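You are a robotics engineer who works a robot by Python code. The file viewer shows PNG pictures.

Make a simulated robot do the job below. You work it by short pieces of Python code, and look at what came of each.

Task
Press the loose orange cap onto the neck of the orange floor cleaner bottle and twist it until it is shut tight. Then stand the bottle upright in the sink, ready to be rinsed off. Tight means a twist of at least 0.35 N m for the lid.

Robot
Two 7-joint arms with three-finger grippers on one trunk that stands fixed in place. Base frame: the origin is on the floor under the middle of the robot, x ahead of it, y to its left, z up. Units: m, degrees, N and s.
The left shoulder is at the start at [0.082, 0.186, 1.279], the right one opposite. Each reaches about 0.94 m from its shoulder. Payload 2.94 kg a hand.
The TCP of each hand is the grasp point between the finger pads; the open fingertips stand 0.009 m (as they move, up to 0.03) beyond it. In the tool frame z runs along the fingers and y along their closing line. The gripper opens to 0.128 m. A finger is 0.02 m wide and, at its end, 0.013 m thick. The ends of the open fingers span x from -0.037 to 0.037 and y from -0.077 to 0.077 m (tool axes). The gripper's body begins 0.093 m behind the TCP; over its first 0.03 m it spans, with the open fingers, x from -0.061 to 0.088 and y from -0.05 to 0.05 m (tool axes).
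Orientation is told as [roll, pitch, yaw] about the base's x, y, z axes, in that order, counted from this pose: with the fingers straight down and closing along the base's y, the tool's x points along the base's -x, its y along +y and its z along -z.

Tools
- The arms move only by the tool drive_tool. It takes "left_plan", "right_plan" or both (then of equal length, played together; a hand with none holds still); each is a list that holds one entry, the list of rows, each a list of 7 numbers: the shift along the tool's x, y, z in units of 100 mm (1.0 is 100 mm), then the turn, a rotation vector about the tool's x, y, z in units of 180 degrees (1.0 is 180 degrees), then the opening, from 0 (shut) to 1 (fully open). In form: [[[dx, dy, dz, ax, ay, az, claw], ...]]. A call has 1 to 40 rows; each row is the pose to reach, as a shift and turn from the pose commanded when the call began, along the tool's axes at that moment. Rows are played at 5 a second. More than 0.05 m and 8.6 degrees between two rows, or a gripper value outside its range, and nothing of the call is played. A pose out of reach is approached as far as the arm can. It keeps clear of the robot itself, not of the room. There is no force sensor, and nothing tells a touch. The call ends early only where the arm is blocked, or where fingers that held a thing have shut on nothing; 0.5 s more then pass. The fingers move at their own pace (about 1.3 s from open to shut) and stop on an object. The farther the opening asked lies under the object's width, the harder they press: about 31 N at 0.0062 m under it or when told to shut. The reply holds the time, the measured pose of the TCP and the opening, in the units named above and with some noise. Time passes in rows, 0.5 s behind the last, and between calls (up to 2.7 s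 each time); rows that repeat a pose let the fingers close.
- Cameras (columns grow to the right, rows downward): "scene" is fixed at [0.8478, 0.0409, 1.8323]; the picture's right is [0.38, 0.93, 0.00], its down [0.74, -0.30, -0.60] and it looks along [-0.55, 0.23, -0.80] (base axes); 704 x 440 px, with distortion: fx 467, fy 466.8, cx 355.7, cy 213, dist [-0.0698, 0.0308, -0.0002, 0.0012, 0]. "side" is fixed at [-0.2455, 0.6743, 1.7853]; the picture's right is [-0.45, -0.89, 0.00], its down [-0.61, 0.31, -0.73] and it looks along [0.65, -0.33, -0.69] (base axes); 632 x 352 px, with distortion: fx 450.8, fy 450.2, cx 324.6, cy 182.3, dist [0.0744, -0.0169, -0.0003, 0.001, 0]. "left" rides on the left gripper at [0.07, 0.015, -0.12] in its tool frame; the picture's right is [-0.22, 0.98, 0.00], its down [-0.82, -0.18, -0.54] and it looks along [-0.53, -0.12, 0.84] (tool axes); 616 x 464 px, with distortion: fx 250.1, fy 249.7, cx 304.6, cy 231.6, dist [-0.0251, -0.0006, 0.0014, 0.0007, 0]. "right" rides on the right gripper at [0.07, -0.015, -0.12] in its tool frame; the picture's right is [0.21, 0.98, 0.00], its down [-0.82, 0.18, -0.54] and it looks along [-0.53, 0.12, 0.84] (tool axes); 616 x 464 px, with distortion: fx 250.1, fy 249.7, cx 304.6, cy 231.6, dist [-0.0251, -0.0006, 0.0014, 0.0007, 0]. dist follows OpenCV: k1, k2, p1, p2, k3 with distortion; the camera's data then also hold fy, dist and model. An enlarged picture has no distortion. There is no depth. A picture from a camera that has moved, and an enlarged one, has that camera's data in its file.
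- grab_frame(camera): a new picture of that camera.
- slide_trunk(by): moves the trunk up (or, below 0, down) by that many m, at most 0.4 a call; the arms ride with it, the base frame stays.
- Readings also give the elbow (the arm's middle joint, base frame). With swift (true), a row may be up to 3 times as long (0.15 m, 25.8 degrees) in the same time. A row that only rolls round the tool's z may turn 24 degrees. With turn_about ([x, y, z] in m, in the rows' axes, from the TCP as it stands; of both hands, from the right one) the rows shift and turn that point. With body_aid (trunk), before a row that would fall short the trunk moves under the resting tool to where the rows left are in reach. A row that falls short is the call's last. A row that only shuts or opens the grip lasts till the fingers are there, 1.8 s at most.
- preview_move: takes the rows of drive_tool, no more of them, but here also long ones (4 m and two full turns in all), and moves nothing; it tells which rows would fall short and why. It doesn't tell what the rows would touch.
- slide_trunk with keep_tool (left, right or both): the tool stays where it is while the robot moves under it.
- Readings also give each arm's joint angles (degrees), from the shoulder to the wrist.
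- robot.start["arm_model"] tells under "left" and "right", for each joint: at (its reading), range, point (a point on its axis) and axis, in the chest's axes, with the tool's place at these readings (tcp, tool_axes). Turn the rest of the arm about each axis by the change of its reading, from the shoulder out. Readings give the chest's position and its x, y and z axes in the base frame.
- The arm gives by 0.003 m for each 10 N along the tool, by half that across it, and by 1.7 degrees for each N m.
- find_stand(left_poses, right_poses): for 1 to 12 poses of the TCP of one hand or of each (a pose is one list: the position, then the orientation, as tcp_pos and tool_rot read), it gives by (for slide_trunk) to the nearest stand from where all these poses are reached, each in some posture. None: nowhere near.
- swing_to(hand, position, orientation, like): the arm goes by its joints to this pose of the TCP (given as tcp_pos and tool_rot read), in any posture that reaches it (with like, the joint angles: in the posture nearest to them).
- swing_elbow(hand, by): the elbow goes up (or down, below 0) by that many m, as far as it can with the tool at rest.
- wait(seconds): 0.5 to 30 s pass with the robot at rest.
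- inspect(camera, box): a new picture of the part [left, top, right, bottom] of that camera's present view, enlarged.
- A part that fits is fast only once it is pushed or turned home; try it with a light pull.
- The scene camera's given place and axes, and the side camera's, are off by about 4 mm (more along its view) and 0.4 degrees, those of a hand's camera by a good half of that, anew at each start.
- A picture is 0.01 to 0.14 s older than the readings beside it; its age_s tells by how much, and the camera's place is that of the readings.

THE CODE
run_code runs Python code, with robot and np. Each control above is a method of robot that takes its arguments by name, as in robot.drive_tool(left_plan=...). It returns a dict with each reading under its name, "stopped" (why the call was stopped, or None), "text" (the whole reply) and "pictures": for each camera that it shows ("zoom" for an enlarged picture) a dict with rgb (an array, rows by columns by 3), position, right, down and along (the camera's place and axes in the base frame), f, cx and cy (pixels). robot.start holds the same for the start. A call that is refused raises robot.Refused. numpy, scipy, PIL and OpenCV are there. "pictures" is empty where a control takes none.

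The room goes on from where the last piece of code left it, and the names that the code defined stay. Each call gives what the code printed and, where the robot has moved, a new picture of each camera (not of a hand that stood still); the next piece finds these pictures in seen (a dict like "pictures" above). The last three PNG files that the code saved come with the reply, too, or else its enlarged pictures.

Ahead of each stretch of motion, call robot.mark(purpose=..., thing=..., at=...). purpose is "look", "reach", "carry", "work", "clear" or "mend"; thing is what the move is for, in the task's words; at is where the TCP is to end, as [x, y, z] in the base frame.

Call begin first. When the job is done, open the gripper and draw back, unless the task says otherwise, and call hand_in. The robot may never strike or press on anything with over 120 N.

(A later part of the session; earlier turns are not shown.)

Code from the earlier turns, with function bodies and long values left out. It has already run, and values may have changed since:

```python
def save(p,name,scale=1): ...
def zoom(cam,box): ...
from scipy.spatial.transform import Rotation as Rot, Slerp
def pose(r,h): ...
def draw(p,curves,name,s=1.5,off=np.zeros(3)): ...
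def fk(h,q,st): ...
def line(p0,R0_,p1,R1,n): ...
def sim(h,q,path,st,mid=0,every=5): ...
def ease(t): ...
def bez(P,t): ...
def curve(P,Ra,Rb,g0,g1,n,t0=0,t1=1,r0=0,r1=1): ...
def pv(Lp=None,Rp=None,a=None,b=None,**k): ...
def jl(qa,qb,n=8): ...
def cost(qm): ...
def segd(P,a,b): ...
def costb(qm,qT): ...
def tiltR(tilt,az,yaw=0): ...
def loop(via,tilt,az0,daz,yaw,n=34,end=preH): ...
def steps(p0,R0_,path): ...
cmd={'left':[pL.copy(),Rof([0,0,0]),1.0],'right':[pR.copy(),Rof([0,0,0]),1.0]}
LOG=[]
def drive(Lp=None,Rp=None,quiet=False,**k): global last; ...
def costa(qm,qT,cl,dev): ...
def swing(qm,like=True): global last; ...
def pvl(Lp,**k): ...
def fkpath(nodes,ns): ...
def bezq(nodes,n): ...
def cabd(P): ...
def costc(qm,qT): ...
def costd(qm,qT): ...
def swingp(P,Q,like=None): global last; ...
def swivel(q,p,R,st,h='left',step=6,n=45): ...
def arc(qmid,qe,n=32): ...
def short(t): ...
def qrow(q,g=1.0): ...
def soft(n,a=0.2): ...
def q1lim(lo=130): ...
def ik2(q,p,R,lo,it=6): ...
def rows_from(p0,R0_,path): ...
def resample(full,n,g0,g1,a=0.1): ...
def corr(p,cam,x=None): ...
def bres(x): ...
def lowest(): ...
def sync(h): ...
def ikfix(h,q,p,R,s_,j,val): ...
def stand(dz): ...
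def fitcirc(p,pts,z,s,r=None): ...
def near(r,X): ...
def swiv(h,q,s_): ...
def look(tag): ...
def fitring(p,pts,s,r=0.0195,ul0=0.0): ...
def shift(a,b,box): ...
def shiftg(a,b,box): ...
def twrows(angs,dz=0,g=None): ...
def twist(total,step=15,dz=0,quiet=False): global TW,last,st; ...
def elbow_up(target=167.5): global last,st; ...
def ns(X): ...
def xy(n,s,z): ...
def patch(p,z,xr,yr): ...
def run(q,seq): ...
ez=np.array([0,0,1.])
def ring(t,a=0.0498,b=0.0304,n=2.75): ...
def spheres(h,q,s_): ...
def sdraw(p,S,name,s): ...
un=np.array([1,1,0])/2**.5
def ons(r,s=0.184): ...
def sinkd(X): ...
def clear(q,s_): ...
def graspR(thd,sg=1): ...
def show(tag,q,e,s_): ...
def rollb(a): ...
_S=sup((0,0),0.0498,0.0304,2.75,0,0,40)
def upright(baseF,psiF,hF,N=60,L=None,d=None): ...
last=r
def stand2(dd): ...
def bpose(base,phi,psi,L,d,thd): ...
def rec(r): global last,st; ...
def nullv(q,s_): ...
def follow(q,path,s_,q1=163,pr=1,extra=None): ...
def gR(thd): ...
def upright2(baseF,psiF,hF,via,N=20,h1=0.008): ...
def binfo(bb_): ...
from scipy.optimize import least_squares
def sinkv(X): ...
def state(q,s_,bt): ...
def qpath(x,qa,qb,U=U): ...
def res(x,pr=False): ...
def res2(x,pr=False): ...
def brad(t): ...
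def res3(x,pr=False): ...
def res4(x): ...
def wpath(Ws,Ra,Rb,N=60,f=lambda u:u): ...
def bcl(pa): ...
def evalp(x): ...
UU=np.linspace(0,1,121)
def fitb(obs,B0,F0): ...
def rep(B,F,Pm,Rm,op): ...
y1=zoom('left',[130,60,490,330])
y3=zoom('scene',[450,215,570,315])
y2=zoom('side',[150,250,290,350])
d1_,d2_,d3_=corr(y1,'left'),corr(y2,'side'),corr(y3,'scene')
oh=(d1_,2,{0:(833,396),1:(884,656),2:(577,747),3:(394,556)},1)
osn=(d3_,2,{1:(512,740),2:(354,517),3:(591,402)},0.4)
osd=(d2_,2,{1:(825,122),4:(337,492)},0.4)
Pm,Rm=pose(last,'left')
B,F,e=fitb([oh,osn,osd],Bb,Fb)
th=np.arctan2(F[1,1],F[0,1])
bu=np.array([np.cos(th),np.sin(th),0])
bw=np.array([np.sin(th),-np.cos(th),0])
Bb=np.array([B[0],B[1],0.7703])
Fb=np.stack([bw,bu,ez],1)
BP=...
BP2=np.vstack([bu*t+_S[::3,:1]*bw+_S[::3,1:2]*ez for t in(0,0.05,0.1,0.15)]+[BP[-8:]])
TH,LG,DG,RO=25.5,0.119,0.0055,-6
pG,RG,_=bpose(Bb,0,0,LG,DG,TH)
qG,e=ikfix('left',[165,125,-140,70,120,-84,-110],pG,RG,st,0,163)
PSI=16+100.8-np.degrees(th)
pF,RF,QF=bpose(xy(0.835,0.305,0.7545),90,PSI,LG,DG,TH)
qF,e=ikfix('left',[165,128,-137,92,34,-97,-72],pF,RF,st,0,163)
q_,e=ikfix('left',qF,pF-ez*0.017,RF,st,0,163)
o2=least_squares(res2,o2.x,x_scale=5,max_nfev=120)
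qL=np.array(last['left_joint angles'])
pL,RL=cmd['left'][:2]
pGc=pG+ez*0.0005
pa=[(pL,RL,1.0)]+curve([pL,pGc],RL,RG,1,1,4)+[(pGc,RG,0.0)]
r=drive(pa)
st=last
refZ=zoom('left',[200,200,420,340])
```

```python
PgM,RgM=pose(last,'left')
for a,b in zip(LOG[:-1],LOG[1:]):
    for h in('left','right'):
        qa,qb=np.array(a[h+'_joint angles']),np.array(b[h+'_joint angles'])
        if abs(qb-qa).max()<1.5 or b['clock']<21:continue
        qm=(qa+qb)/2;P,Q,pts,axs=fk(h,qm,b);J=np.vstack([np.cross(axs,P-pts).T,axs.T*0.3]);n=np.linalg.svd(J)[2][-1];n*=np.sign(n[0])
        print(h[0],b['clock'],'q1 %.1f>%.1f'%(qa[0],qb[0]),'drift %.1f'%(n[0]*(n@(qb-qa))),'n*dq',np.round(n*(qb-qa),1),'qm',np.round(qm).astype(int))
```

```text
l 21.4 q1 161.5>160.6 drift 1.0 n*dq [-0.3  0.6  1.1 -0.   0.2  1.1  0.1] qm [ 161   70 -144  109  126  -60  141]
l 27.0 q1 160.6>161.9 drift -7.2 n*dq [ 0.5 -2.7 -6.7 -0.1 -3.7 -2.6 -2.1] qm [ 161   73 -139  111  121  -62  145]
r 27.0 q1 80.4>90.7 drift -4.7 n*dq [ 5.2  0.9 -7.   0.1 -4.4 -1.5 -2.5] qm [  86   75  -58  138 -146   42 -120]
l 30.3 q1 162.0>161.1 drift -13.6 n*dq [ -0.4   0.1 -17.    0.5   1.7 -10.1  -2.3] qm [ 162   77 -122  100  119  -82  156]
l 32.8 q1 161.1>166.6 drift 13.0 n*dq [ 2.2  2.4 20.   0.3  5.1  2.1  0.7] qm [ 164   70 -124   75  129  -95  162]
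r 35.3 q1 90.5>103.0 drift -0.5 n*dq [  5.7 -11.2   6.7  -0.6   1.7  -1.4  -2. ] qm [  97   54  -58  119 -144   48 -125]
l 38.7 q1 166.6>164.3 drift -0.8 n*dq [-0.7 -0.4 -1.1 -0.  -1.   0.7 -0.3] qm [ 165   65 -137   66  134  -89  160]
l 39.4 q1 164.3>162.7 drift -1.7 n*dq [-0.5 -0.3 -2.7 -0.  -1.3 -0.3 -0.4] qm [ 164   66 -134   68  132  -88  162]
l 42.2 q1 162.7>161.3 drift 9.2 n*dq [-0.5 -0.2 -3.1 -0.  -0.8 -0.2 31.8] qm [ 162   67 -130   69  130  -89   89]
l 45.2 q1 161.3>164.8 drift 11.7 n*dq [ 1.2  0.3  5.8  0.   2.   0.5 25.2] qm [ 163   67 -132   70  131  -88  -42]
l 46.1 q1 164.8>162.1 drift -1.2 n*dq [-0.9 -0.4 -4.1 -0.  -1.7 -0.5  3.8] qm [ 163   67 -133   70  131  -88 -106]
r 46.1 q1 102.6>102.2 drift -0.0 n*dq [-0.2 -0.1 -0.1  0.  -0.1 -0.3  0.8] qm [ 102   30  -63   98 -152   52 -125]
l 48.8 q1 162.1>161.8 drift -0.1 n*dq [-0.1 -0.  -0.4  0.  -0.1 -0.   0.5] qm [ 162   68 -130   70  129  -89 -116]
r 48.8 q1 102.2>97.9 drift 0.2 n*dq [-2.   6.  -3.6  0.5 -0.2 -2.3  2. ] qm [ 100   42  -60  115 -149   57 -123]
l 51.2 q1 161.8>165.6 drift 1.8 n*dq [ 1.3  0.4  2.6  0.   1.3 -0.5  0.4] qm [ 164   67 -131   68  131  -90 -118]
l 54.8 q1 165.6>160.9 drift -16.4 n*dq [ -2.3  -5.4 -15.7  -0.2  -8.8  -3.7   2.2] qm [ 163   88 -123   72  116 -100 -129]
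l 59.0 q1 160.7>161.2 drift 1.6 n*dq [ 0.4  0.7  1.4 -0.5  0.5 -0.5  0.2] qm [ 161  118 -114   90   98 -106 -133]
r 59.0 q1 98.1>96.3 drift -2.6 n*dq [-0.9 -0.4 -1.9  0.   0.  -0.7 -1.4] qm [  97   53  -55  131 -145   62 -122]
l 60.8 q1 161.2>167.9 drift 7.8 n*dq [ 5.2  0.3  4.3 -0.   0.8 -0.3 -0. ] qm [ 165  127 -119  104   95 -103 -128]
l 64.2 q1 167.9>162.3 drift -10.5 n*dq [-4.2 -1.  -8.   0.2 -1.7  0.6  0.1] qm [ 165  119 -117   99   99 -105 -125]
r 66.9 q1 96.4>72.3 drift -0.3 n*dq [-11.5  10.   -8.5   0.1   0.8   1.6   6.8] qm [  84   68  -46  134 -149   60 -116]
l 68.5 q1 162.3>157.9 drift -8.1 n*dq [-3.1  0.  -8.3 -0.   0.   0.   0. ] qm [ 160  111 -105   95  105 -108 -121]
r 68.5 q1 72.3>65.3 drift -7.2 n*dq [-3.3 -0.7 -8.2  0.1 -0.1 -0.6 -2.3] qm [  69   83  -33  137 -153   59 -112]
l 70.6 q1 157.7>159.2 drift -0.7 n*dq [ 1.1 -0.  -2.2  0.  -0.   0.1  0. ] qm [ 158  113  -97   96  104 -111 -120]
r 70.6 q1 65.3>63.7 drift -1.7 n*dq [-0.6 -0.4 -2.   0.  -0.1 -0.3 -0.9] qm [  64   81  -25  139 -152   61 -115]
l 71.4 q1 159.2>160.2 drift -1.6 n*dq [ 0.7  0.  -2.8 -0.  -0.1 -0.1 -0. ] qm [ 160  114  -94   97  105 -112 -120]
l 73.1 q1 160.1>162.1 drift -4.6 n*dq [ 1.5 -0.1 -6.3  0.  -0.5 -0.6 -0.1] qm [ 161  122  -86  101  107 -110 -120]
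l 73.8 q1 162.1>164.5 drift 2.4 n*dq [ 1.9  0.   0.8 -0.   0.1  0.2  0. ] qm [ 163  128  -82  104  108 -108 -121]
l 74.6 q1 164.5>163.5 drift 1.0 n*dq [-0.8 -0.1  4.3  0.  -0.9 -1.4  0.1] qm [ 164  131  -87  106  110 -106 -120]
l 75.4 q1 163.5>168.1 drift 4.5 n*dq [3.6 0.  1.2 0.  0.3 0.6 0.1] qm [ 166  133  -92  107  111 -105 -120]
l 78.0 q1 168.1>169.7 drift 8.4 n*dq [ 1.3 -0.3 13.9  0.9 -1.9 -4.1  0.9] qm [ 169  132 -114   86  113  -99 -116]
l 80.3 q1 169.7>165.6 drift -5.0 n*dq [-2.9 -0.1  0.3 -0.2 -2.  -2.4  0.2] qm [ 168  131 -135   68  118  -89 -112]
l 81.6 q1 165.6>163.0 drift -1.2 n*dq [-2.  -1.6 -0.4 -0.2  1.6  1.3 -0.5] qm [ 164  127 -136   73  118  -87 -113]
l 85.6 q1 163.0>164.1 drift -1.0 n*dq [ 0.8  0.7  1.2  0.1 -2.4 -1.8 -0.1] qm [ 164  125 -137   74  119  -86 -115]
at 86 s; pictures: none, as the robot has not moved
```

```python
qL=np.array(last['left_joint angles']);pL,RL=cmd['left'][:2]
Bh,Fh,e=fitb([(corr(refZ,'left'),1.5,{0:(790,181),1:(753,400),2:(380,515),3:(222,359)},1)],Bb,Fb);print(e);rep(Bh,Fh,PgM,RgM,0.0971)
full=[fk('left',q,st)[:2] for q in qpath(o2.x,qG,qF,UU)]
d0=pL-full[0][0];d1=pF-full[-1][0]+ez*0.002
r0=Rot.from_matrix(RL@full[0][1].T).as_rotvec();r1=Rot.from_matrix(RF@full[-1][1].T).as_rotvec()
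full=[(p+d0*(1-u)+d1*u+ez*0.003*min(1,u/0.03)*(1-u),Rot.from_rotvec(r0*(1-u)+r1*u).as_matrix()@R) for (p,R),u in zip(full,UU)]
BT=(Bb+BP2-PgM)@RgM
paU=resample(full,21,0,0,0.08);paU=[(p,R,0.0) for p,R,g in paU];print(steps(pL,RL,paU),d0,d1)
def binf(pa): return ['wall%.3f fl%.3f up%.0f'%(sinkv(w[0]+BT@w[1].T).min(),(w[0]+BT@w[1].T)[:,2].min()-0.7395,np.degrees(np.arcsin(min(1,(w[1]@RgM.T@bu)[2])))) for w in pa]
follow(qL,paU,st,165,1,binf(paU));print(pvl(paU))
```

```text
[0.1 0.2 0.2 0.1]
base [0.4602 0.4964 0.7695] [0.676 0.026 0.77 ] axis [-0.081  0.997  0.004] hd 94.6 w [ 0.996  0.081 -0.046]
   tip 0.037 [ 0.0515  0.1418 -0.0236] gap mm 12.7
   tip 0.017 [ 0.0502  0.1238 -0.0149] gap mm 3.1
   tip -0.017 [ 0.0479  0.0932 -0.0003] gap mm -1.9
   tip -0.037 [0.0465 0.0752 0.0083] gap mm -2.8
   tip 0.01 [-0.0463  0.1178 -0.0264] gap mm 13.5
   tip -0.01 [-0.0477  0.0998 -0.0178] gap mm 2.4
(np.float64(0.029217090548443146), np.float64(6.958051839420287)) [-0.0002  0.      0.0006] [-0.0002  0.      0.0021]
 0 d-0.3 S-0.3 wall0.026 fl0.003 up1 [ 165.  126. -139.   72.  120.  -84. -115.] e0.000 tap 0.056(0) sink 0.062(6) elb [0.48 0.3  1.05]
 1 d-0.8 S-1.1 wall0.026 fl0.008 up3 [ 165.  124. -139.   73.  118.  -87. -116.] e0.000 tap 0.044(0) sink 0.065(25) elb [0.49 0.29 1.06]
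 2 d-0.7 S-1.8 wall0.028 fl0.012 up5 [ 165.  122. -139.   75.  116.  -90. -117.] e0.000 tap 0.042(1) sink 0.057(25) elb [0.5  0.28 1.07]
 3 d-0.6 S-2.4 wall0.026 fl0.016 up8 [ 165.  119. -138.   76.  113.  -93. -117.] e0.000 tap 0.031(2) sink 0.051(25) elb [0.51 0.27 1.08]
 4 d-0.4 S-2.8 wall0.027 fl0.020 up11 [ 165.  116. -138.   77.  109.  -96. -118.] e0.000 tap 0.026(2) sink 0.044(22) elb [0.52 0.25 1.09]
 5 d-0.2 S-3.0 wall0.032 fl0.022 up14 [ 165.  113. -138.   78.  106.  -98. -118.] e0.000 tap 0.029(2) sink 0.037(22) elb [0.52 0.24 1.1 ]
 6 d-0.0 S-3.1 wall0.043 fl0.024 up19 [ 165.  111. -138.   80.  101.  -99. -117.] e0.000 tap 0.039(2) sink 0.032(22) elb [0.53 0.23 1.11]
 7 d0.1 S-3.0 wall0.050 fl0.026 up24 [ 165.  109. -138.   81.   96. -100. -116.] e0.000 tap 0.050(2) sink 0.030(22) elb [0.53 0.22 1.12]
 8 d0.1 S-3.0 wall0.039 fl0.027 up29 [ 165.  107. -138.   81.   90. -100. -114.] e0.000 tap 0.059(3) sink 0.032(22) elb [0.54 0.21 1.13]
 9 d0.0 S-2.9 wall0.031 fl0.028 up34 [ 165.  106. -138.   82.   85. -101. -113.] e0.000 tap 0.065(3) sink 0.040(22) elb [0.54 0.21 1.13]
10 d0.0 S-2.9 wall0.037 fl0.030 up38 [ 165.  106. -139.   83.   79. -101. -111.] e0.000 tap 0.069(3) sink 0.049(14) elb [0.54 0.21 1.13]
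11 d0.0 S-2.9 wall0.051 fl0.033 up42 [ 165.  106. -139.   84.   72. -102. -109.] e0.000 tap 0.070(3) sink 0.052(18) elb [0.54 0.21 1.13]
12 d0.1 S-2.8 wall0.059 fl0.037 up47 [ 165.  107. -140.   85.   65. -104. -107.] e0.000 tap 0.070(3) sink 0.046(24) elb [0.54 0.21 1.12]
13 d0.1 S-2.7 wall0.052 fl0.038 up52 [ 165.  110. -140.   87.   57. -104. -104.] e0.000 tap 0.068(3) sink 0.036(24) elb [0.53 0.23 1.11]
14 d0.0 S-2.6 wall0.049 fl0.035 up58 [ 165.  114. -139.   89.   50. -104. -101.] e0.000 tap 0.066(19) sink 0.031(24) elb [0.52 0.25 1.1 ]
15 d0.0 S-2.6 wall0.051 fl0.028 up64 [ 165.  119. -138.   90.   45. -104.  -96.] e0.000 tap 0.064(19) sink 0.030(24) elb [0.51 0.27 1.08]
16 d-0.0 S-2.6 wall0.055 fl0.021 up70 [ 165.  123. -137.   91.   41. -103.  -92.] e0.000 tap 0.070(11) sink 0.032(24) elb [0.5  0.28 1.07]
17 d-0.0 S-2.7 wall0.060 fl0.016 up76 [ 165.  126. -136.   92.   38. -103.  -86.] e0.000 tap 0.070(11) sink 0.033(24) elb [0.49 0.29 1.06]
18 d-0.1 S-2.8 wall0.062 fl0.015 up82 [ 165.  127. -137.   92.   34. -102.  -80.] e0.000 tap 0.075(11) sink 0.034(24) elb [0.48 0.3  1.05]
19 d-0.0 S-2.8 wall0.057 fl0.016 up88 [ 165.  128. -139.   93.   31. -101.  -73.] e0.000 tap 0.080(11) sink 0.032(24) elb [0.48 0.3  1.05]
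20 d0.0 S-2.8 wall0.051 fl0.017 up90 [ 165.  128. -140.   93.   30. -100.  -71.] e0.000 tap 0.082(11) sink 0.032(24) elb [0.48 0.3  1.05]
every row is in reach
at 86 s; pictures: scene, side
```

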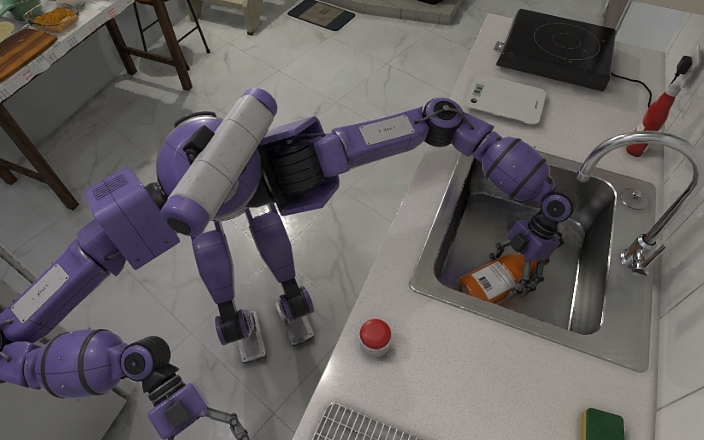

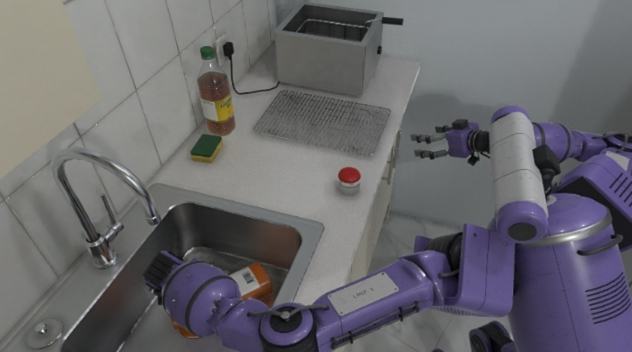

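```python
pEnd=pF-ez*0.015
robot.mark(purpose='mend',thing='orange floor cleaner bottle',at=np.round(pEnd,3).tolist())
pa=[(paU[0][0]+ez*0.001,paU[0][1],0.0),(paU[1][0]+ez*0.002,paU[1][1],0.0)]
r=drive(pa);st=last
if r['stopped']: sync('left')
z_=zoom('left',[200,200,420,340]);save(z_,'z.png',1.5)
```

```text
clock: 86.5
left_tcp_pos: [0.4507, 0.6043, 0.7896]
left_tool_rot: [2.8, -22.2, -93.3]
left_opening: 0.0971
left_joint angles: [162.9, 123.8, -137.5, 73.9, 118.6, -86.7, -115.4]
left_elbow: [0.1452, 0.5477, 1.0636]
right_tcp_pos: [0.6353, -0.149, 0.8963]
right_tool_rot: [0.1, -65.2, 17.1]
right_opening: 0.1085
right_joint angles: [63.7, 80.7, -23.6, 139.1, -152.3, 61.4, -115.8]
right_elbow: [0.2876, -0.5152, 0.9512]
left joints allow a turn about the tool's z of: [50.0, -10.0]
trunk travel left (down, up): [-0.231, 0.316]
chest position: [0.0876, 0.0009, 1.0322]
chest axes: [[0.7882, -0.0004, -0.6154], [0.0, 1.0, -0.0008], [0.6154, 0.0006, 0.7882]]
left err mm [ 0.8  0.3 -1.8] deg [ 0.44 -0.05  0.17] open 0.0971
right err mm [ 1.1 -1.   0.5] deg [-0.01 -0.11 -0.09] open 0.1085
at 86 s; pictures: scene, left, side, z.png
```

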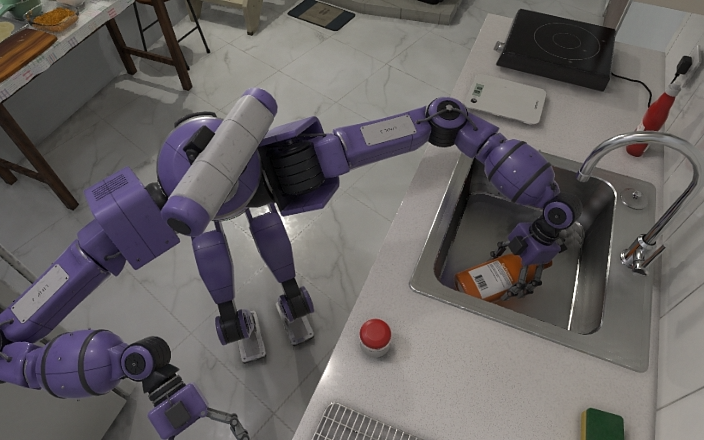

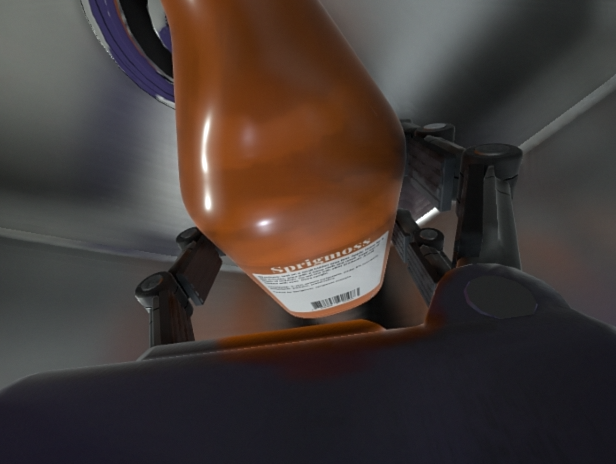

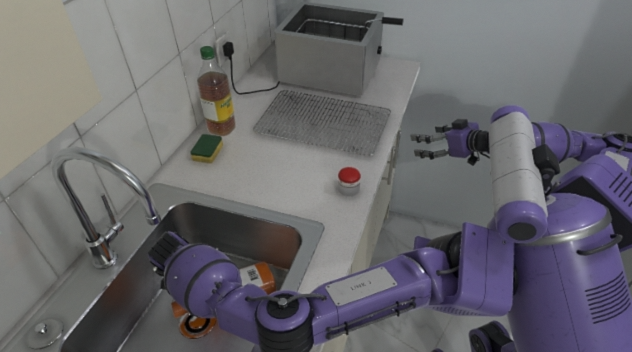

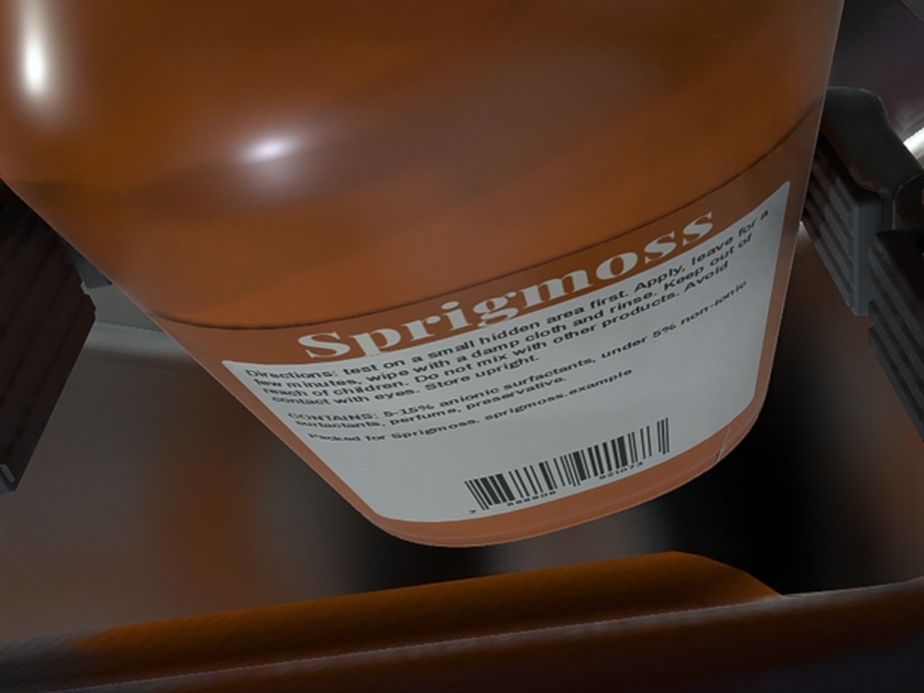

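```python
qL=np.array(last['left_joint angles']);pL,RL=cmd['left'][:2]
hz=np.interp(np.arange(21),[2,4,6,9,13,15,18,20],[0.001,0,0.001,0.008,0.016,0.014,0.006,0.003])
sh=np.interp(np.arange(21),[2,4,6,9],[0,0.003,0.003,0])
pa=[(p+ez*h+un*s_,R,0.0) for (p,R,g),h,s_ in zip(paU,hz,sh)][2:]
print(steps(pL,RL,pa));follow(qL,pa,st,163,1,binf(pa));print(pvl(pa))
for q1 in(163,167):
    q,e=ikfix('left',qL,pL,RL,st,0,q1);print(np.round(q,1),fk('left',q,st)[2][3])
```

```text
(np.float64(0.029257318698220753), np.float64(6.958051839420287))
 0 d-0.7 S-0.7 wall0.028 fl0.013 up5 [ 163.  121. -137.   75.  116.  -90. -117.] e0.000 tap 0.041(1) sink 0.057(25) elb [0.5  0.28 1.08]
 1 d-0.6 S-1.2 wall0.028 fl0.017 up8 [ 163.  118. -137.   76.  114.  -93. -118.] e0.000 tap 0.029(2) sink 0.051(25) elb [0.51 0.27 1.09]
 2 d-0.4 S-1.6 wall0.030 fl0.020 up11 [ 163.  115. -137.   77.  110.  -95. -118.] e0.000 tap 0.024(2) sink 0.044(22) elb [0.52 0.25 1.1 ]
 3 d-0.1 S-1.7 wall0.035 fl0.023 up14 [ 163.  113. -137.   78.  106.  -97. -118.] e0.000 tap 0.027(2) sink 0.037(22) elb [0.52 0.24 1.11]
 4 d0.1 S-1.6 wall0.047 fl0.025 up19 [ 163.  110. -136.   79.  101.  -99. -117.] e0.000 tap 0.037(2) sink 0.032(22) elb [0.53 0.23 1.11]
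 5 d0.5 S-1.1 wall0.048 fl0.029 up24 [ 163.  109. -135.   80.   96. -100. -116.] e0.000 tap 0.049(2) sink 0.030(22) elb [0.53 0.22 1.12]
 6 d0.4 S-0.7 wall0.038 fl0.033 up29 [ 163.  107. -134.   81.   90. -101. -115.] e0.000 tap 0.058(3) sink 0.033(22) elb [0.54 0.21 1.13]
 7 d0.4 S-0.3 wall0.035 fl0.036 up34 [ 163.  107. -134.   82.   84. -102. -113.] e0.000 tap 0.065(3) sink 0.040(22) elb [0.54 0.21 1.13]
 8 d0.2 S-0.2 wall0.045 fl0.040 up38 [ 163.  106. -134.   83.   78. -103. -112.] e0.000 tap 0.068(3) sink 0.053(14) elb [0.54 0.21 1.13]
 9 d0.1 S-0.0 wall0.062 fl0.045 up42 [ 163.  107. -135.   84.   71. -105. -110.] e0.000 tap 0.069(3) sink 0.058(24) elb [0.54 0.21 1.13]
10 d0.1 S0.1 wall0.060 fl0.051 up47 [ 163.  108. -135.   85.   64. -106. -109.] e0.000 tap 0.068(3) sink 0.047(24) elb [0.54 0.22 1.12]
11 d0.1 S0.2 wall0.053 fl0.054 up52 [ 163.  111. -135.   87.   56. -107. -106.] e0.000 tap 0.065(19) sink 0.038(24) elb [0.53 0.23 1.11]
12 d-0.2 S0.0 wall0.050 fl0.050 up58 [ 163.  115. -135.   89.   49. -106. -103.] e0.000 tap 0.053(19) sink 0.032(24) elb [0.52 0.25 1.1 ]
13 d-0.1 S-0.1 wall0.052 fl0.042 up64 [ 163.  119. -134.   90.   44. -106.  -98.] e0.000 tap 0.051(19) sink 0.031(24) elb [0.51 0.27 1.09]
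14 d-0.0 S-0.1 wall0.056 fl0.033 up70 [ 163.  123. -133.   91.   41. -104.  -93.] e0.000 tap 0.059(11) sink 0.032(24) elb [0.5  0.28 1.07]
15 d-0.0 S-0.1 wall0.060 fl0.025 up76 [ 163.  126. -133.   92.   38. -103.  -87.] e0.000 tap 0.062(11) sink 0.034(24) elb [0.49 0.29 1.06]
16 d-0.1 S-0.2 wall0.062 fl0.021 up82 [ 163.  127. -135.   93.   35. -102.  -80.] e0.000 tap 0.070(11) sink 0.034(24) elb [0.48 0.3  1.06]
17 d-0.1 S-0.3 wall0.057 fl0.020 up88 [ 163.  127. -137.   93.   31. -101.  -73.] e0.000 tap 0.076(11) sink 0.033(24) elb [0.48 0.3  1.05]
18 d0.0 S-0.2 wall0.051 fl0.020 up90 [ 163.  127. -138.   93.   30. -100.  -71.] e0.000 tap 0.079(11) sink 0.032(24) elb [0.48 0.3  1.05]
every row is in reach
[ 163.   124.  -137.4   73.8  118.8  -87.1 -115.7] [0.1436 0.5518 1.0654]
[ 167.   125.  -139.1   73.6  116.7  -88.5 -115. ] [0.1422 0.552  1.0576]
at 86 s; pictures: scene, side
```

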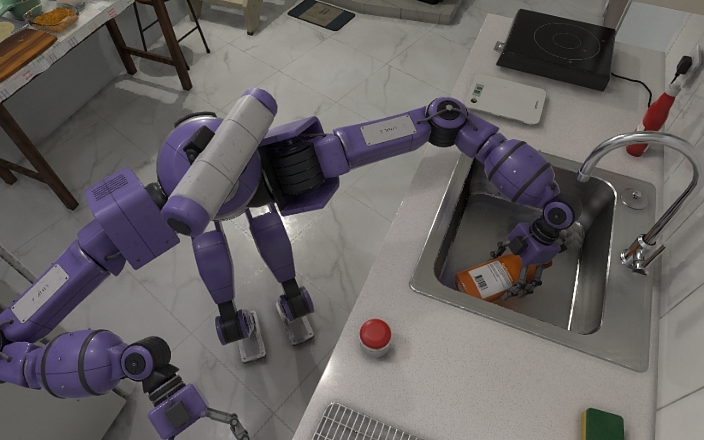

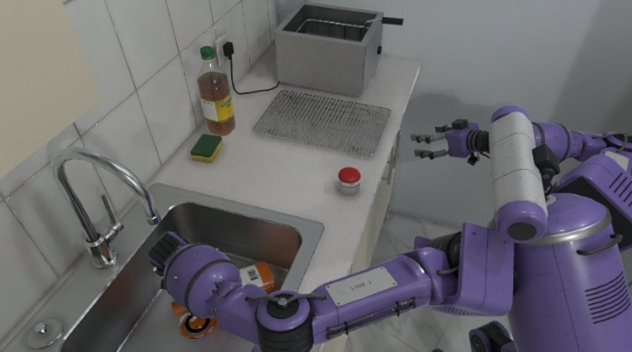

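```python
hz=np.interp(np.arange(21),[2,4,6,9,13,15,18,20],[0.0,-0.005,-0.003,0.005,0.011,0.011,0.006,0.003])
pa=[(p+ez*h+un*s_,R,0.0) for (p,R,g),h,s_ in zip(paU,hz,sh)][2:]
robot.mark(purpose='mend',thing='orange floor cleaner bottle',at=np.round(pEnd,3).tolist())
rec(robot.swing_elbow(hand='left',by=-0.011))
if last['left_joint angles'][0]>164.3 and last['left_opening']<0.098:
    r=drive(pa);st=last
    if r['stopped']: sync('left')
z_=zoom('left',[200,200,420,340]);save(z_,'z.png',1.5)
```

```text
clock: 87.1
left_tcp_pos: [0.4509, 0.6038, 0.79]
left_tool_rot: [2.9, -22.5, -93.3]
left_opening: 0.0971
left_joint angles: [166.4, 124.8, -138.9, 73.7, 116.9, -88.1, -115.0]
left_elbow: [0.1418, 0.5472, 1.0621]
right_tcp_pos: [0.6356, -0.1494, 0.8948]
right_tool_rot: [0.2, -65.1, 17.0]
right_opening: 0.1085
right_joint angles: [63.8, 80.8, -23.6, 139.2, -152.1, 61.5, -115.8]
right_elbow: [0.2876, -0.5152, 0.9512]
trunk travel left (down, up): [-0.231, 0.316]
chest position: [0.0884, 0.0005, 1.0327]
chest axes: [[0.7877, -0.0004, -0.616], [0.0, 1.0, -0.0007], [0.616, 0.0005, 0.7877]] None
clock: 89.7
left_tcp_pos: [0.4858, 0.6625, 0.8911]
left_tool_rot: [-32.1, 19.5, -118.0]
left_opening: 0.0971
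left_joint angles: [160.2, 107.0, -131.5, 84.3, 74.9, -103.4, -110.9]
left_elbow: [0.2289, 0.5282, 1.1256]
right_tcp_pos: [0.6358, -0.1496, 0.8946]
right_tool_rot: [0.2, -65.1, 17.0]
right_opening: 0.1085
right_joint angles: [63.7, 80.8, -23.6, 139.2, -152.2, 61.4, -115.8]
right_elbow: [0.2876, -0.5152, 0.9512]
left joints allow a turn about the tool's z of: [60.0, -40.0]
trunk travel left (down, up): [-0.231, 0.316]
chest position: [0.0885, 0.0003, 1.0327]
chest axes: [[0.7877, -0.0003, -0.6161], [0.0, 1.0, -0.0005], [0.6161, 0.0004, 0.7877]]
stopped in row 11 (left hand): the arm was blocked (arm near the robot's body); the commanded pose is now the measured one
STOPPED stopped in row 11 (left hand): the arm was blocked (arm near the robot's body); the commanded pose is now the measured one
left err mm [ 109.1 -138.5   12.6] deg [-42.21  27.19 -23.64] open 0.0971
right err mm [ 1.6 -1.6 -1.2] deg [-0.  -0.  -0.1] open 0.1085
at 90 s; pictures: scene, left, side, z.png
```

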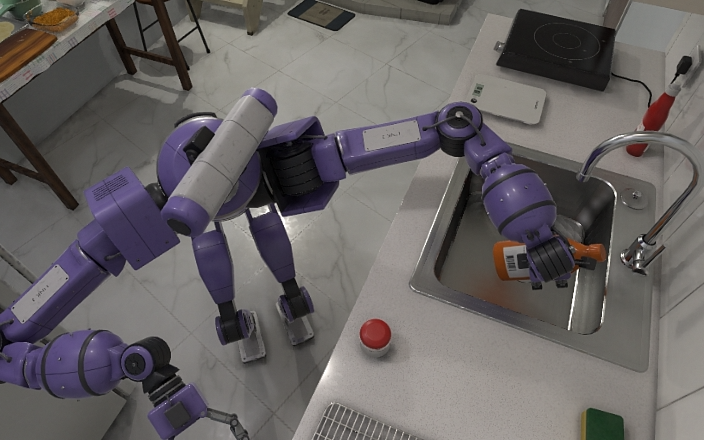

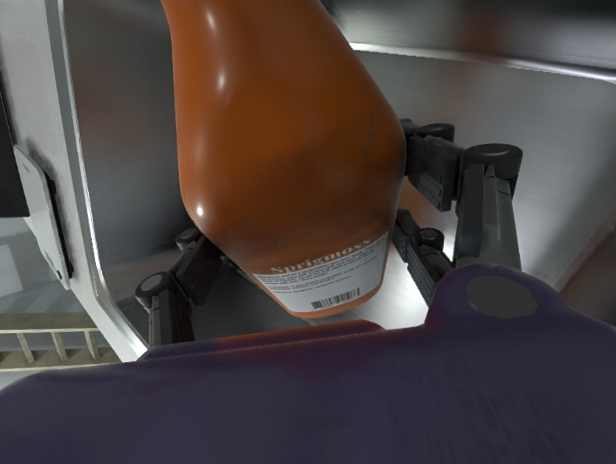

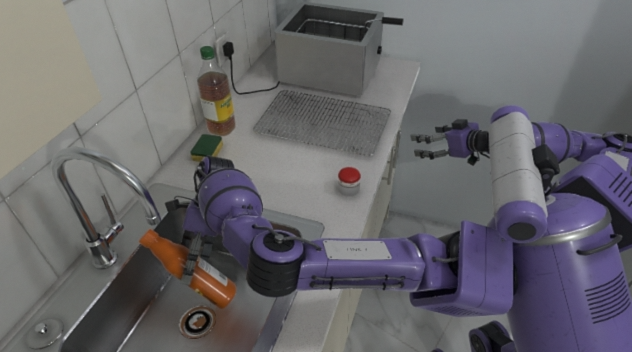

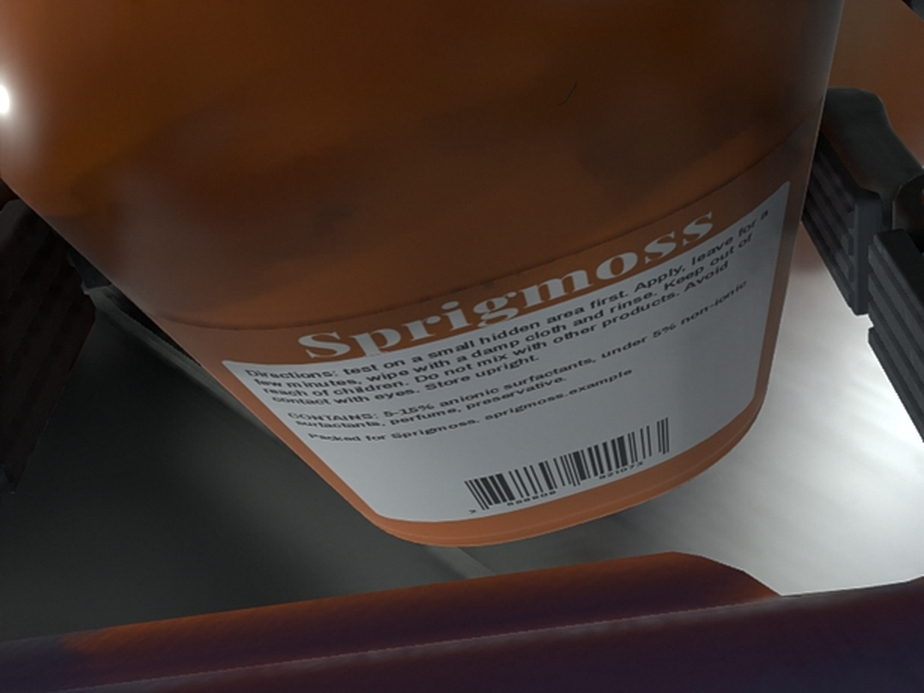

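```python
cmd['left'][2]=0.0;paRest=pa
qL=np.array(last['left_joint angles']);pL,RL=cmd['left'][:2]
for q1 in(160.2,164,168):
    q,e=ikfix('left',qL,pL,RL,st,0,q1);print(np.round(q,1),fk('left',q,st)[2][3])
print(nullv(qL,st))
qA=ikfix('left',qL,pL,RL,st,0,161)[0]
def res5(x,pr=False):
    Q=np.vstack([qA,qA+np.r_[0,x[:6]],qA+np.r_[0,x[6:]]]);S=[state(q,st,BT) for q in Q];N_=np.array([s[0] for s in S]);Nm=(N_[1:]+N_[:-1])/2;dq=np.diff(Q,axis=0);d=-Nm[:,0]*(Nm*dq).sum(1)
    A=np.array([s[1:5] for s in S[1:]]);m=lambda v:np.maximum(v,0)
    dp=np.array([np.linalg.norm(S[i+1][5]-S[i][5]) for i in(0,1)]);da=np.array([np.degrees(Rot.from_matrix(S[i+1][6]@S[i][6].T).magnitude()) for i in(0,1)])
    if pr:
        for i in (1,2):print(np.round(Q[i]),'d%.2f'%d[i-1],np.round(A[i-1],3),np.round(ns(S[i][5]-0.238*S[i][6][:,2]),3),round(np.degrees(np.arcsin((S[i][6]@RgM.T@bu)[2]))),dp[i-1],da[i-1])
        return [(s[5],s[6],0.0) for s in S[1:]]
    return np.r_[5*m(3.3-d),1500*m(0.04-A[:,0]),1500*m(0.035-A[:,1]),1500*m(0.03-A[:,2]),3000*m(dp-0.047),10*m(da-8.3),2*m(-104-Q[1:,5]),m(119-Q[2,1]),0.05*(Q[2]-qF),0.3*(dq[1]-dq[0])]
o5=least_squares(res5,np.array([4,5,3,0,0,0,8,10,6,0,0,0.]));pa=res5(o5.x,True);print(pvl(pa))
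```

```text
[ 160.2  107.1 -131.6   84.4   74.9 -103.3 -110.7] [0.2317 0.5297 1.1264]
[ 164.   106.9 -135.8   84.2   75.2 -103.  -110.6] [0.232  0.5292 1.1282]
[ 168.   106.6 -140.2   84.    75.5 -102.5 -110.5] [0.2323 0.5284 1.1304]
[ 0.6732 -0.0377 -0.7347 -0.0293  0.0356  0.0571  0.0132]
[ 161.  113. -126.   92.   71. -103. -105.] d3.36 [0.08  0.048 0.07  0.038] [ 0.753 -0.008  1.095] 46 0.01666545222314874 8.300139820263292
[ 161.  119. -119.  101.   68. -104. -101.] d3.26 [0.085 0.042 0.081 0.054] [0.716 0.002 1.118] 51 0.02628318594217766 8.303522779335955
every row is in reach
at 90 s; pictures: scene, side
```

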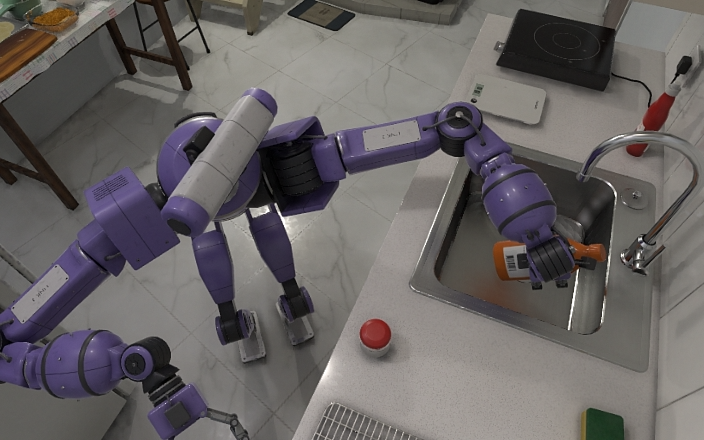

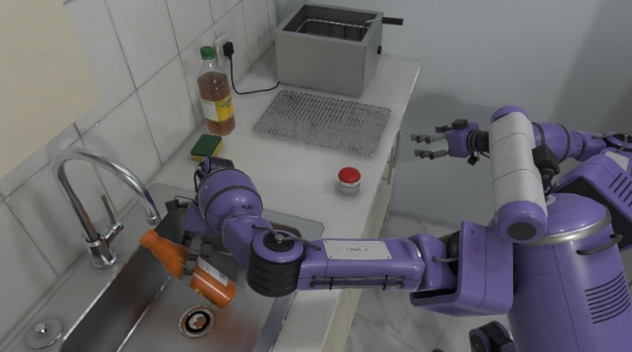

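```python
robot.mark(purpose='mend',thing='orange floor cleaner bottle',at=np.round(pEnd,3).tolist())
rec(robot.swing_elbow(hand='left',by=0.01))
```

```text
clock: 90.7
left_tcp_pos: [0.4851, 0.663, 0.8894]
left_tool_rot: [-32.3, 19.2, -118.1]
left_opening: 0.0971
left_joint angles: [161.2, 106.6, -133.3, 83.7, 75.5, -103.0, -111.1]
left_elbow: [0.2315, 0.5282, 1.1296]
right_tcp_pos: [0.6356, -0.1494, 0.8948]
right_tool_rot: [0.2, -65.1, 17.0]
right_opening: 0.1085
right_joint angles: [63.5, 80.6, -23.7, 139.0, -152.5, 61.3, -115.8]
right_elbow: [0.2868, -0.5161, 0.951]
trunk travel left (down, up): [-0.231, 0.316]
chest position: [0.0883, 0.0005, 1.034]
chest axes: [[0.7888, -0.0004, -0.6147], [0.0, 1.0, -0.0007], [0.6147, 0.0005, 0.7888]] None
at 91 s; pictures: scene, side
```

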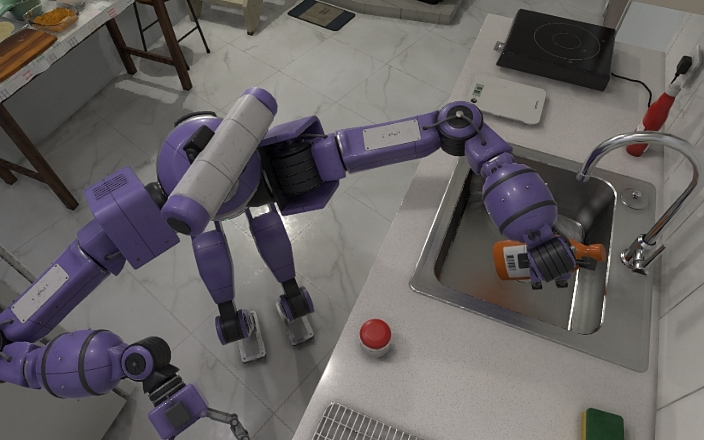

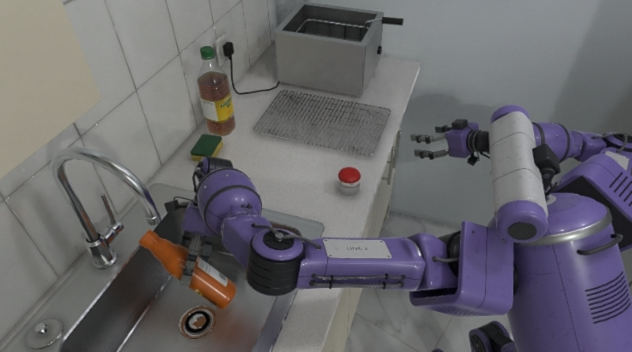

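```python
qL=np.array(last['left_joint angles']);pL,RL=cmd['left'][:2]
qA=ikfix('left',qL,pL,RL,st,0,163)[0];pF2=pF+ez*0.008
qF=ikfix('left',qF,pF2,RF,st,0,163)[0]
U6=np.linspace(0,1,9)
def res6(x,pr=False):
    Q=qpath(x,qA,qF,U6);S=[state(q,st,BT) for q in Q];N_=np.array([s[0] for s in S]);Nm=(N_[1:]+N_[:-1])/2;dq=np.diff(Q,axis=0);d=-Nm[:,0]*(Nm*dq).sum(1)
    A=np.array([s[1:5] for s in S]);m=lambda v:np.maximum(v,0);da=np.array([np.degrees(Rot.from_matrix(S[i+1][6]@S[i][6].T).magnitude()) for i in range(8)])
    return np.r_[3*m(0.9-d[:3]),da*0.5,dq.ravel()*0.25,1500*m(0.04-A[:,0]),1500*m(0.031-A[:,1]),1500*m(0.03-A[:,2]),1500*m(0.018-A[:,3]),3*m(-103.5-Q[:,5])]
o6=least_squares(res6,np.zeros(6),x_scale=5)
full=[fk('left',q,st)[:2] for q in qpath(o6.x,qA,qF,UU)]
pa=[(p,R,0.0) for p,R,g in resample(full,8,0,0,0.1)];pa[-1]=(pF2,RF,0.0)
print(steps(pL,RL,pa));follow(qL,pa,st,164,1,binf(pa));print(pvl(pa))
```

```text
(np.float64(0.0336244042940784), np.float64(7.796857923692391))
 0 d1.1 S1.1 wall0.058 fl0.034 up45 [ 164.  109. -135.   86.   71. -103. -107.] e0.000 tap 0.069(3) sink 0.058(18) elb [0.53 0.22 1.12]
 1 d1.0 S2.0 wall0.069 fl0.032 up52 [ 164.  113. -133.   90.   65. -104. -101.] e0.000 tap 0.071(2) sink 0.053(24) elb [0.53 0.24 1.11]
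 2 d0.2 S2.2 wall0.065 fl0.032 up59 [ 164.  116. -131.   92.   59. -104.  -96.] e0.000 tap 0.068(19) sink 0.047(24) elb [0.52 0.25 1.1 ]
 3 d-0.5 S1.7 wall0.062 fl0.031 up65 [ 164.  119. -131.   94.   53. -104.  -90.] e0.000 tap 0.063(19) sink 0.040(24) elb [0.51 0.27 1.09]
 4 d-1.1 S0.6 wall0.059 fl0.029 up72 [ 164.  121. -132.   94.   47. -103.  -85.] e0.000 tap 0.056(11) sink 0.035(24) elb [0.5  0.28 1.08]
 5 d-1.6 S-1.0 wall0.058 fl0.026 up79 [ 164.  124. -134.   94.   41. -102.  -80.] e0.000 tap 0.055(11) sink 0.032(24) elb [0.49 0.29 1.07]
 6 d-1.8 S-2.8 wall0.059 fl0.023 up86 [ 164.  126. -137.   94.   34. -101.  -75.] e0.000 tap 0.066(11) sink 0.031(24) elb [0.48 0.3  1.06]
 7 d-1.1 S-3.9 wall0.052 fl0.023 up90 [ 164.  128. -139.   93.   30. -101.  -72.] e0.000 tap 0.076(11) sink 0.032(24) elb [0.48 0.3  1.05]
every row is in reach
at 91 s; pictures: scene, side
```

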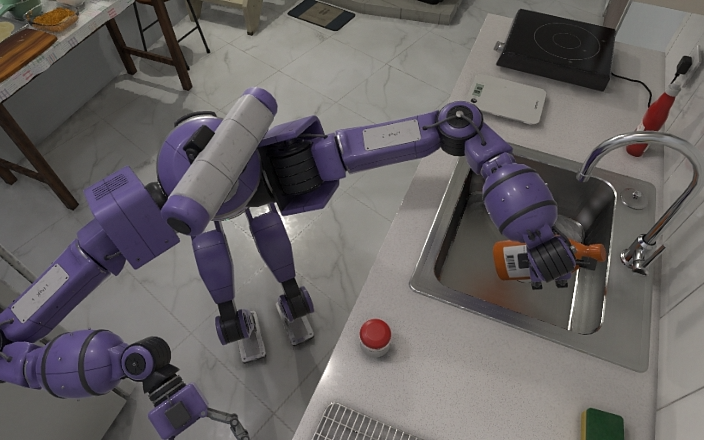

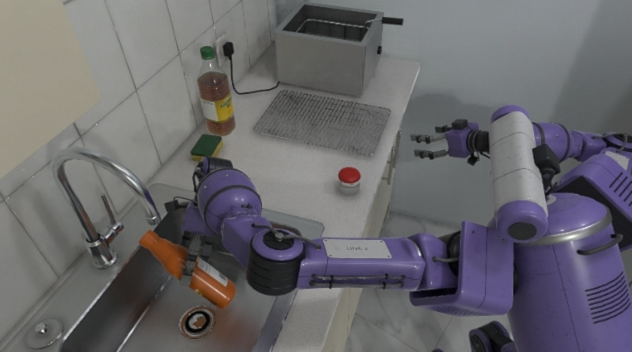

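```python
def res6(x,pr=False):
    Q=qpath(x,qA,qF,U6);S=[state(q,st,BT) for q in Q];N_=np.array([s[0] for s in S]);Nm=(N_[1:]+N_[:-1])/2;dq=np.diff(Q,axis=0);d=-Nm[:,0]*(Nm*dq).sum(1)
    A=np.array([s[1:5] for s in S]);m=lambda v:np.maximum(v,0);da=np.array([np.degrees(Rot.from_matrix(S[i+1][6]@S[i][6].T).magnitude()) for i in range(8)])
    return np.r_[8*m(np.array([.5,.5,.4,.2,0,0,0,0])-d),da*0.5,dq.ravel()*0.25,1500*m(0.04-A[:,0]),1500*m(0.031-A[:,1]),1500*m(0.03-A[:,2]),1500*m(0.018-A[:,3]),3*m(-104.5-Q[:,5])]
o6=least_squares(res6,np.zeros(12),x_scale=5)
full=[fk('left',q,st)[:2] for q in qpath(o6.x,qA,qF,UU)]
for n in(8,9):
    pa=[(p,R,0.0) for p,R,g in resample(full,n,0,0,0.08)];pa[-1]=(pF2,RF,0.0)
    if steps(pL,RL,pa)[1]<8.5:break
print(steps(pL,RL,pa));follow(qL,pa,st,164,1,binf(pa));print(pvl(pa))
```

```text
(np.float64(0.038842182354381305), np.float64(7.984859277171645))
 0 d0.6 S0.6 wall0.062 fl0.040 up44 [ 164.  109. -136.   84.   69. -103. -110.] e0.000 tap 0.064(3) sink 0.051(24) elb [0.53 0.22 1.12]
 1 d0.5 S1.2 wall0.050 fl0.047 up51 [ 164.  112. -134.   86.   59. -104. -108.] e0.000 tap 0.057(2) sink 0.036(24) elb [0.53 0.24 1.11]
 2 d0.4 S1.5 wall0.048 fl0.049 up58 [ 164.  117. -132.   89.   50. -105. -105.] e0.000 tap 0.041(19) sink 0.031(24) elb [0.51 0.26 1.09]
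 3 d0.1 S1.6 wall0.056 fl0.045 up65 [ 164.  124. -129.   93.   44. -105. -101.] e0.000 tap 0.040(19) sink 0.036(24) elb [0.49 0.29 1.07]
 4 d-0.2 S1.5 wall0.066 fl0.040 up72 [ 164.  128. -128.   96.   39. -104.  -95.] e0.000 tap 0.040(11) sink 0.043(24) elb [0.48 0.3  1.06]
 5 d-0.2 S1.3 wall0.069 fl0.032 up78 [ 164.  130. -130.   97.   35. -103.  -87.] e0.000 tap 0.049(11) sink 0.044(24) elb [0.47 0.31 1.05]
 6 d0.0 S1.3 wall0.066 fl0.025 up85 [ 164.  129. -134.   95.   32. -102.  -78.] e0.000 tap 0.065(11) sink 0.037(24) elb [0.47 0.31 1.05]
 7 d0.1 S1.4 wall0.052 fl0.023 up90 [ 164.  128. -139.   93.   30. -101.  -72.] e0.000 tap 0.076(11) sink 0.032(24) elb [0.48 0.3  1.05]
every row is in reach
at 91 s; pictures: scene, side
```

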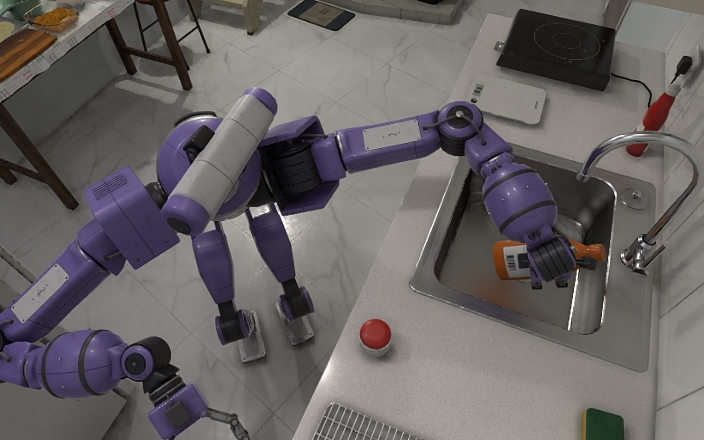

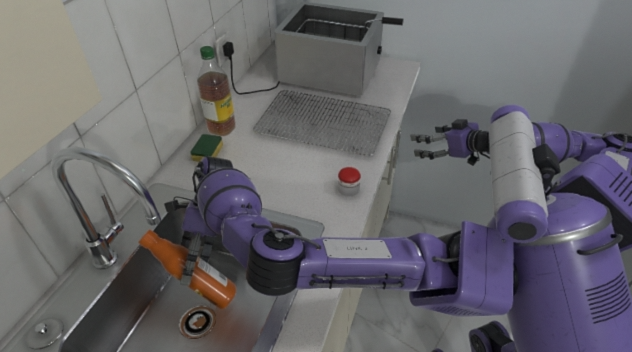

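```python
robot.mark(purpose='mend',thing='orange floor cleaner bottle',at=np.round(pEnd,3).tolist())
rec(robot.swing_elbow(hand='left',by=0.06))
if last['left_joint angles'][0]>164.3 and last['left_opening']<0.098:
    r=drive(pa);st=last
    if r['stopped']: sync('left')
```

```text
clock: 91.5
left_tcp_pos: [0.4853, 0.6627, 0.8897]
left_tool_rot: [-32.3, 19.0, -118.1]
left_opening: 0.0971
left_joint angles: [169.7, 105.9, -142.9, 83.3, 76.3, -102.0, -110.9]
left_elbow: [0.2343, 0.5283, 1.1337]
left hand out of reach, approached as far as the arm can: row 1
right_tcp_pos: [0.6356, -0.1497, 0.8948]
right_tool_rot: [0.2, -65.1, 17.0]
right_opening: 0.1085
right_joint angles: [63.5, 80.6, -23.7, 139.0, -152.5, 61.3, -115.8]
right_elbow: [0.2868, -0.5161, 0.951]
trunk travel left (down, up): [-0.233, 0.314]
chest position: [0.0883, 0.0003, 1.0339]
chest axes: [[0.7887, -0.0003, -0.6148], [0.0, 1.0, -0.0005], [0.6148, 0.0004, 0.7887]] None
clock: 94.2
left_tcp_pos: [0.3778, 0.8009, 0.8835]
left_tool_rot: [-1.1, 64.4, -70.2]
left_opening: 0.0971
left_joint angles: [168.0, 128.9, -139.9, 92.9, 27.8, -101.9, -74.1]
left_elbow: [0.1232, 0.5507, 1.0435]
right_tcp_pos: [0.6356, -0.1494, 0.8949]
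right_tool_rot: [0.1, -65.0, 17.0]
right_opening: 0.1085
right_joint angles: [63.6, 80.7, -23.7, 139.1, -152.3, 61.4, -115.8]
right_elbow: [0.2868, -0.5181, 0.9469]
left joints allow a turn about the tool's z of: [10.0, -240.0]
trunk travel left (down, up): [-0.233, 0.314]
chest position: [0.0876, 0.001, 1.0308]
chest axes: [[0.7883, -0.0005, -0.6152], [0.0, 1.0, -0.0008], [0.6152, 0.0006, 0.7883]]
left err mm [ 1.1 -0.1  2. ] deg [-0.26  0.41 -0.01] open 0.0971
right err mm [ 1.4 -1.4 -0.9] deg [-0.07  0.08 -0.19] open 0.1085
at 94 s; pictures: scene, left, side
```

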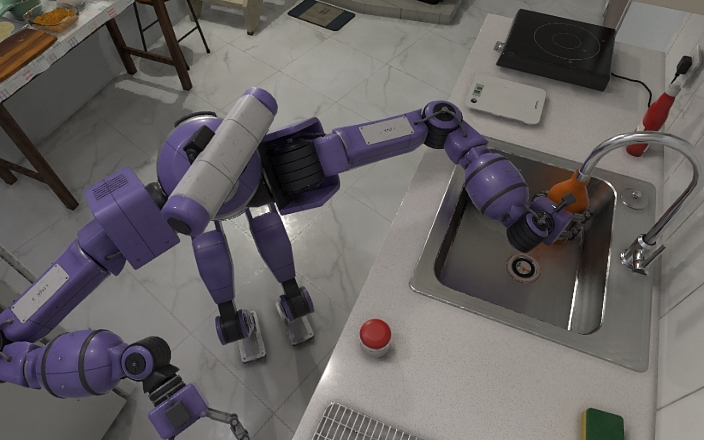

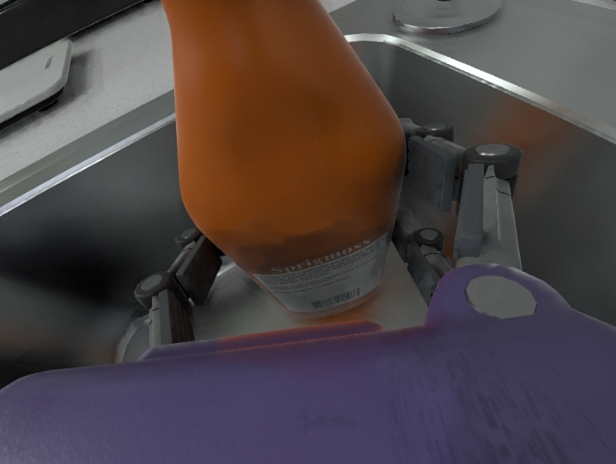

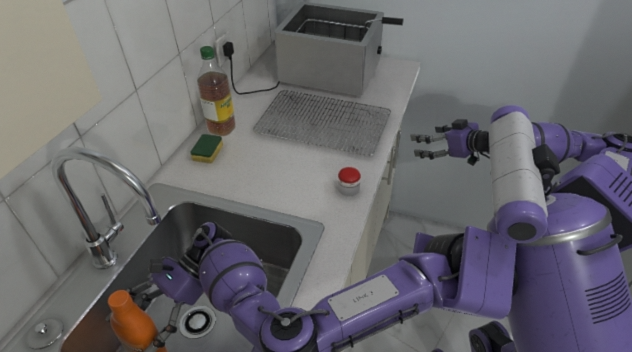

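```python
qL=np.array(last['left_joint angles']);pL,RL=cmd['left'][:2];Pm,Rm=pose(last,'left')
Qm=Rm@RgM.T;bN=Pm+Qm@(Bb-PgM);print('axis',Qm@bu,'base',bN,ns(bN),'hand-cam axis',Qm@Fh[:,1])
for q1 in(168,165):
    q,e=ikfix('left',qL,pL-ez*0.028,RL,st,0,q1);show(q1,q,e,st);print(np.round([sinkd(c)-r for c,r in spheres('left',q,st)[:8]],3))
def rings(b,Q): return [b+(ring(t-0.0715,*a)-Bb)@Q.T for t,a in((0,()),(0.155,()),(0.2265,(0.0195,0.0195,2)),(0.25,(0.0195,0.0195,2)))]
z_=zoom('left',[200,200,420,340]);save(z_,'z.png',1.5)
y3=zoom('scene',[490,150,630,270]);draw(corr(y3,'scene'),rings(bN,Qm),'y3.png',1.8);y2=zoom('side',[80,262,220,352]);draw(corr(y2,'side'),rings(bN,Qm),'y2.png',1.8);
```

```text
axis [0.0056 0.0028 1.    ] base [0.3751 0.8056 0.7642] [0.8349 0.3044 0.7642] hand-cam axis [ 0.0062 -0.0018  1.    ]
168 [ 168.  128. -145.   92.   29.  -99.  -69.] e0.000 tap 0.103(11) sink 0.028(3) elb [0.48 0.3  1.04]
[0.105 0.118 0.045 0.028 0.033 0.055 0.05  0.089]
165 [ 165.  126. -144.   92.   31.  -98.  -67.] e0.000 tap 0.103(11) sink 0.030(24) elb [0.48 0.3  1.05]
[0.105 0.118 0.047 0.032 0.038 0.062 0.058 0.097]
at 94 s; pictures: z.png, y3.png, y2.png
```

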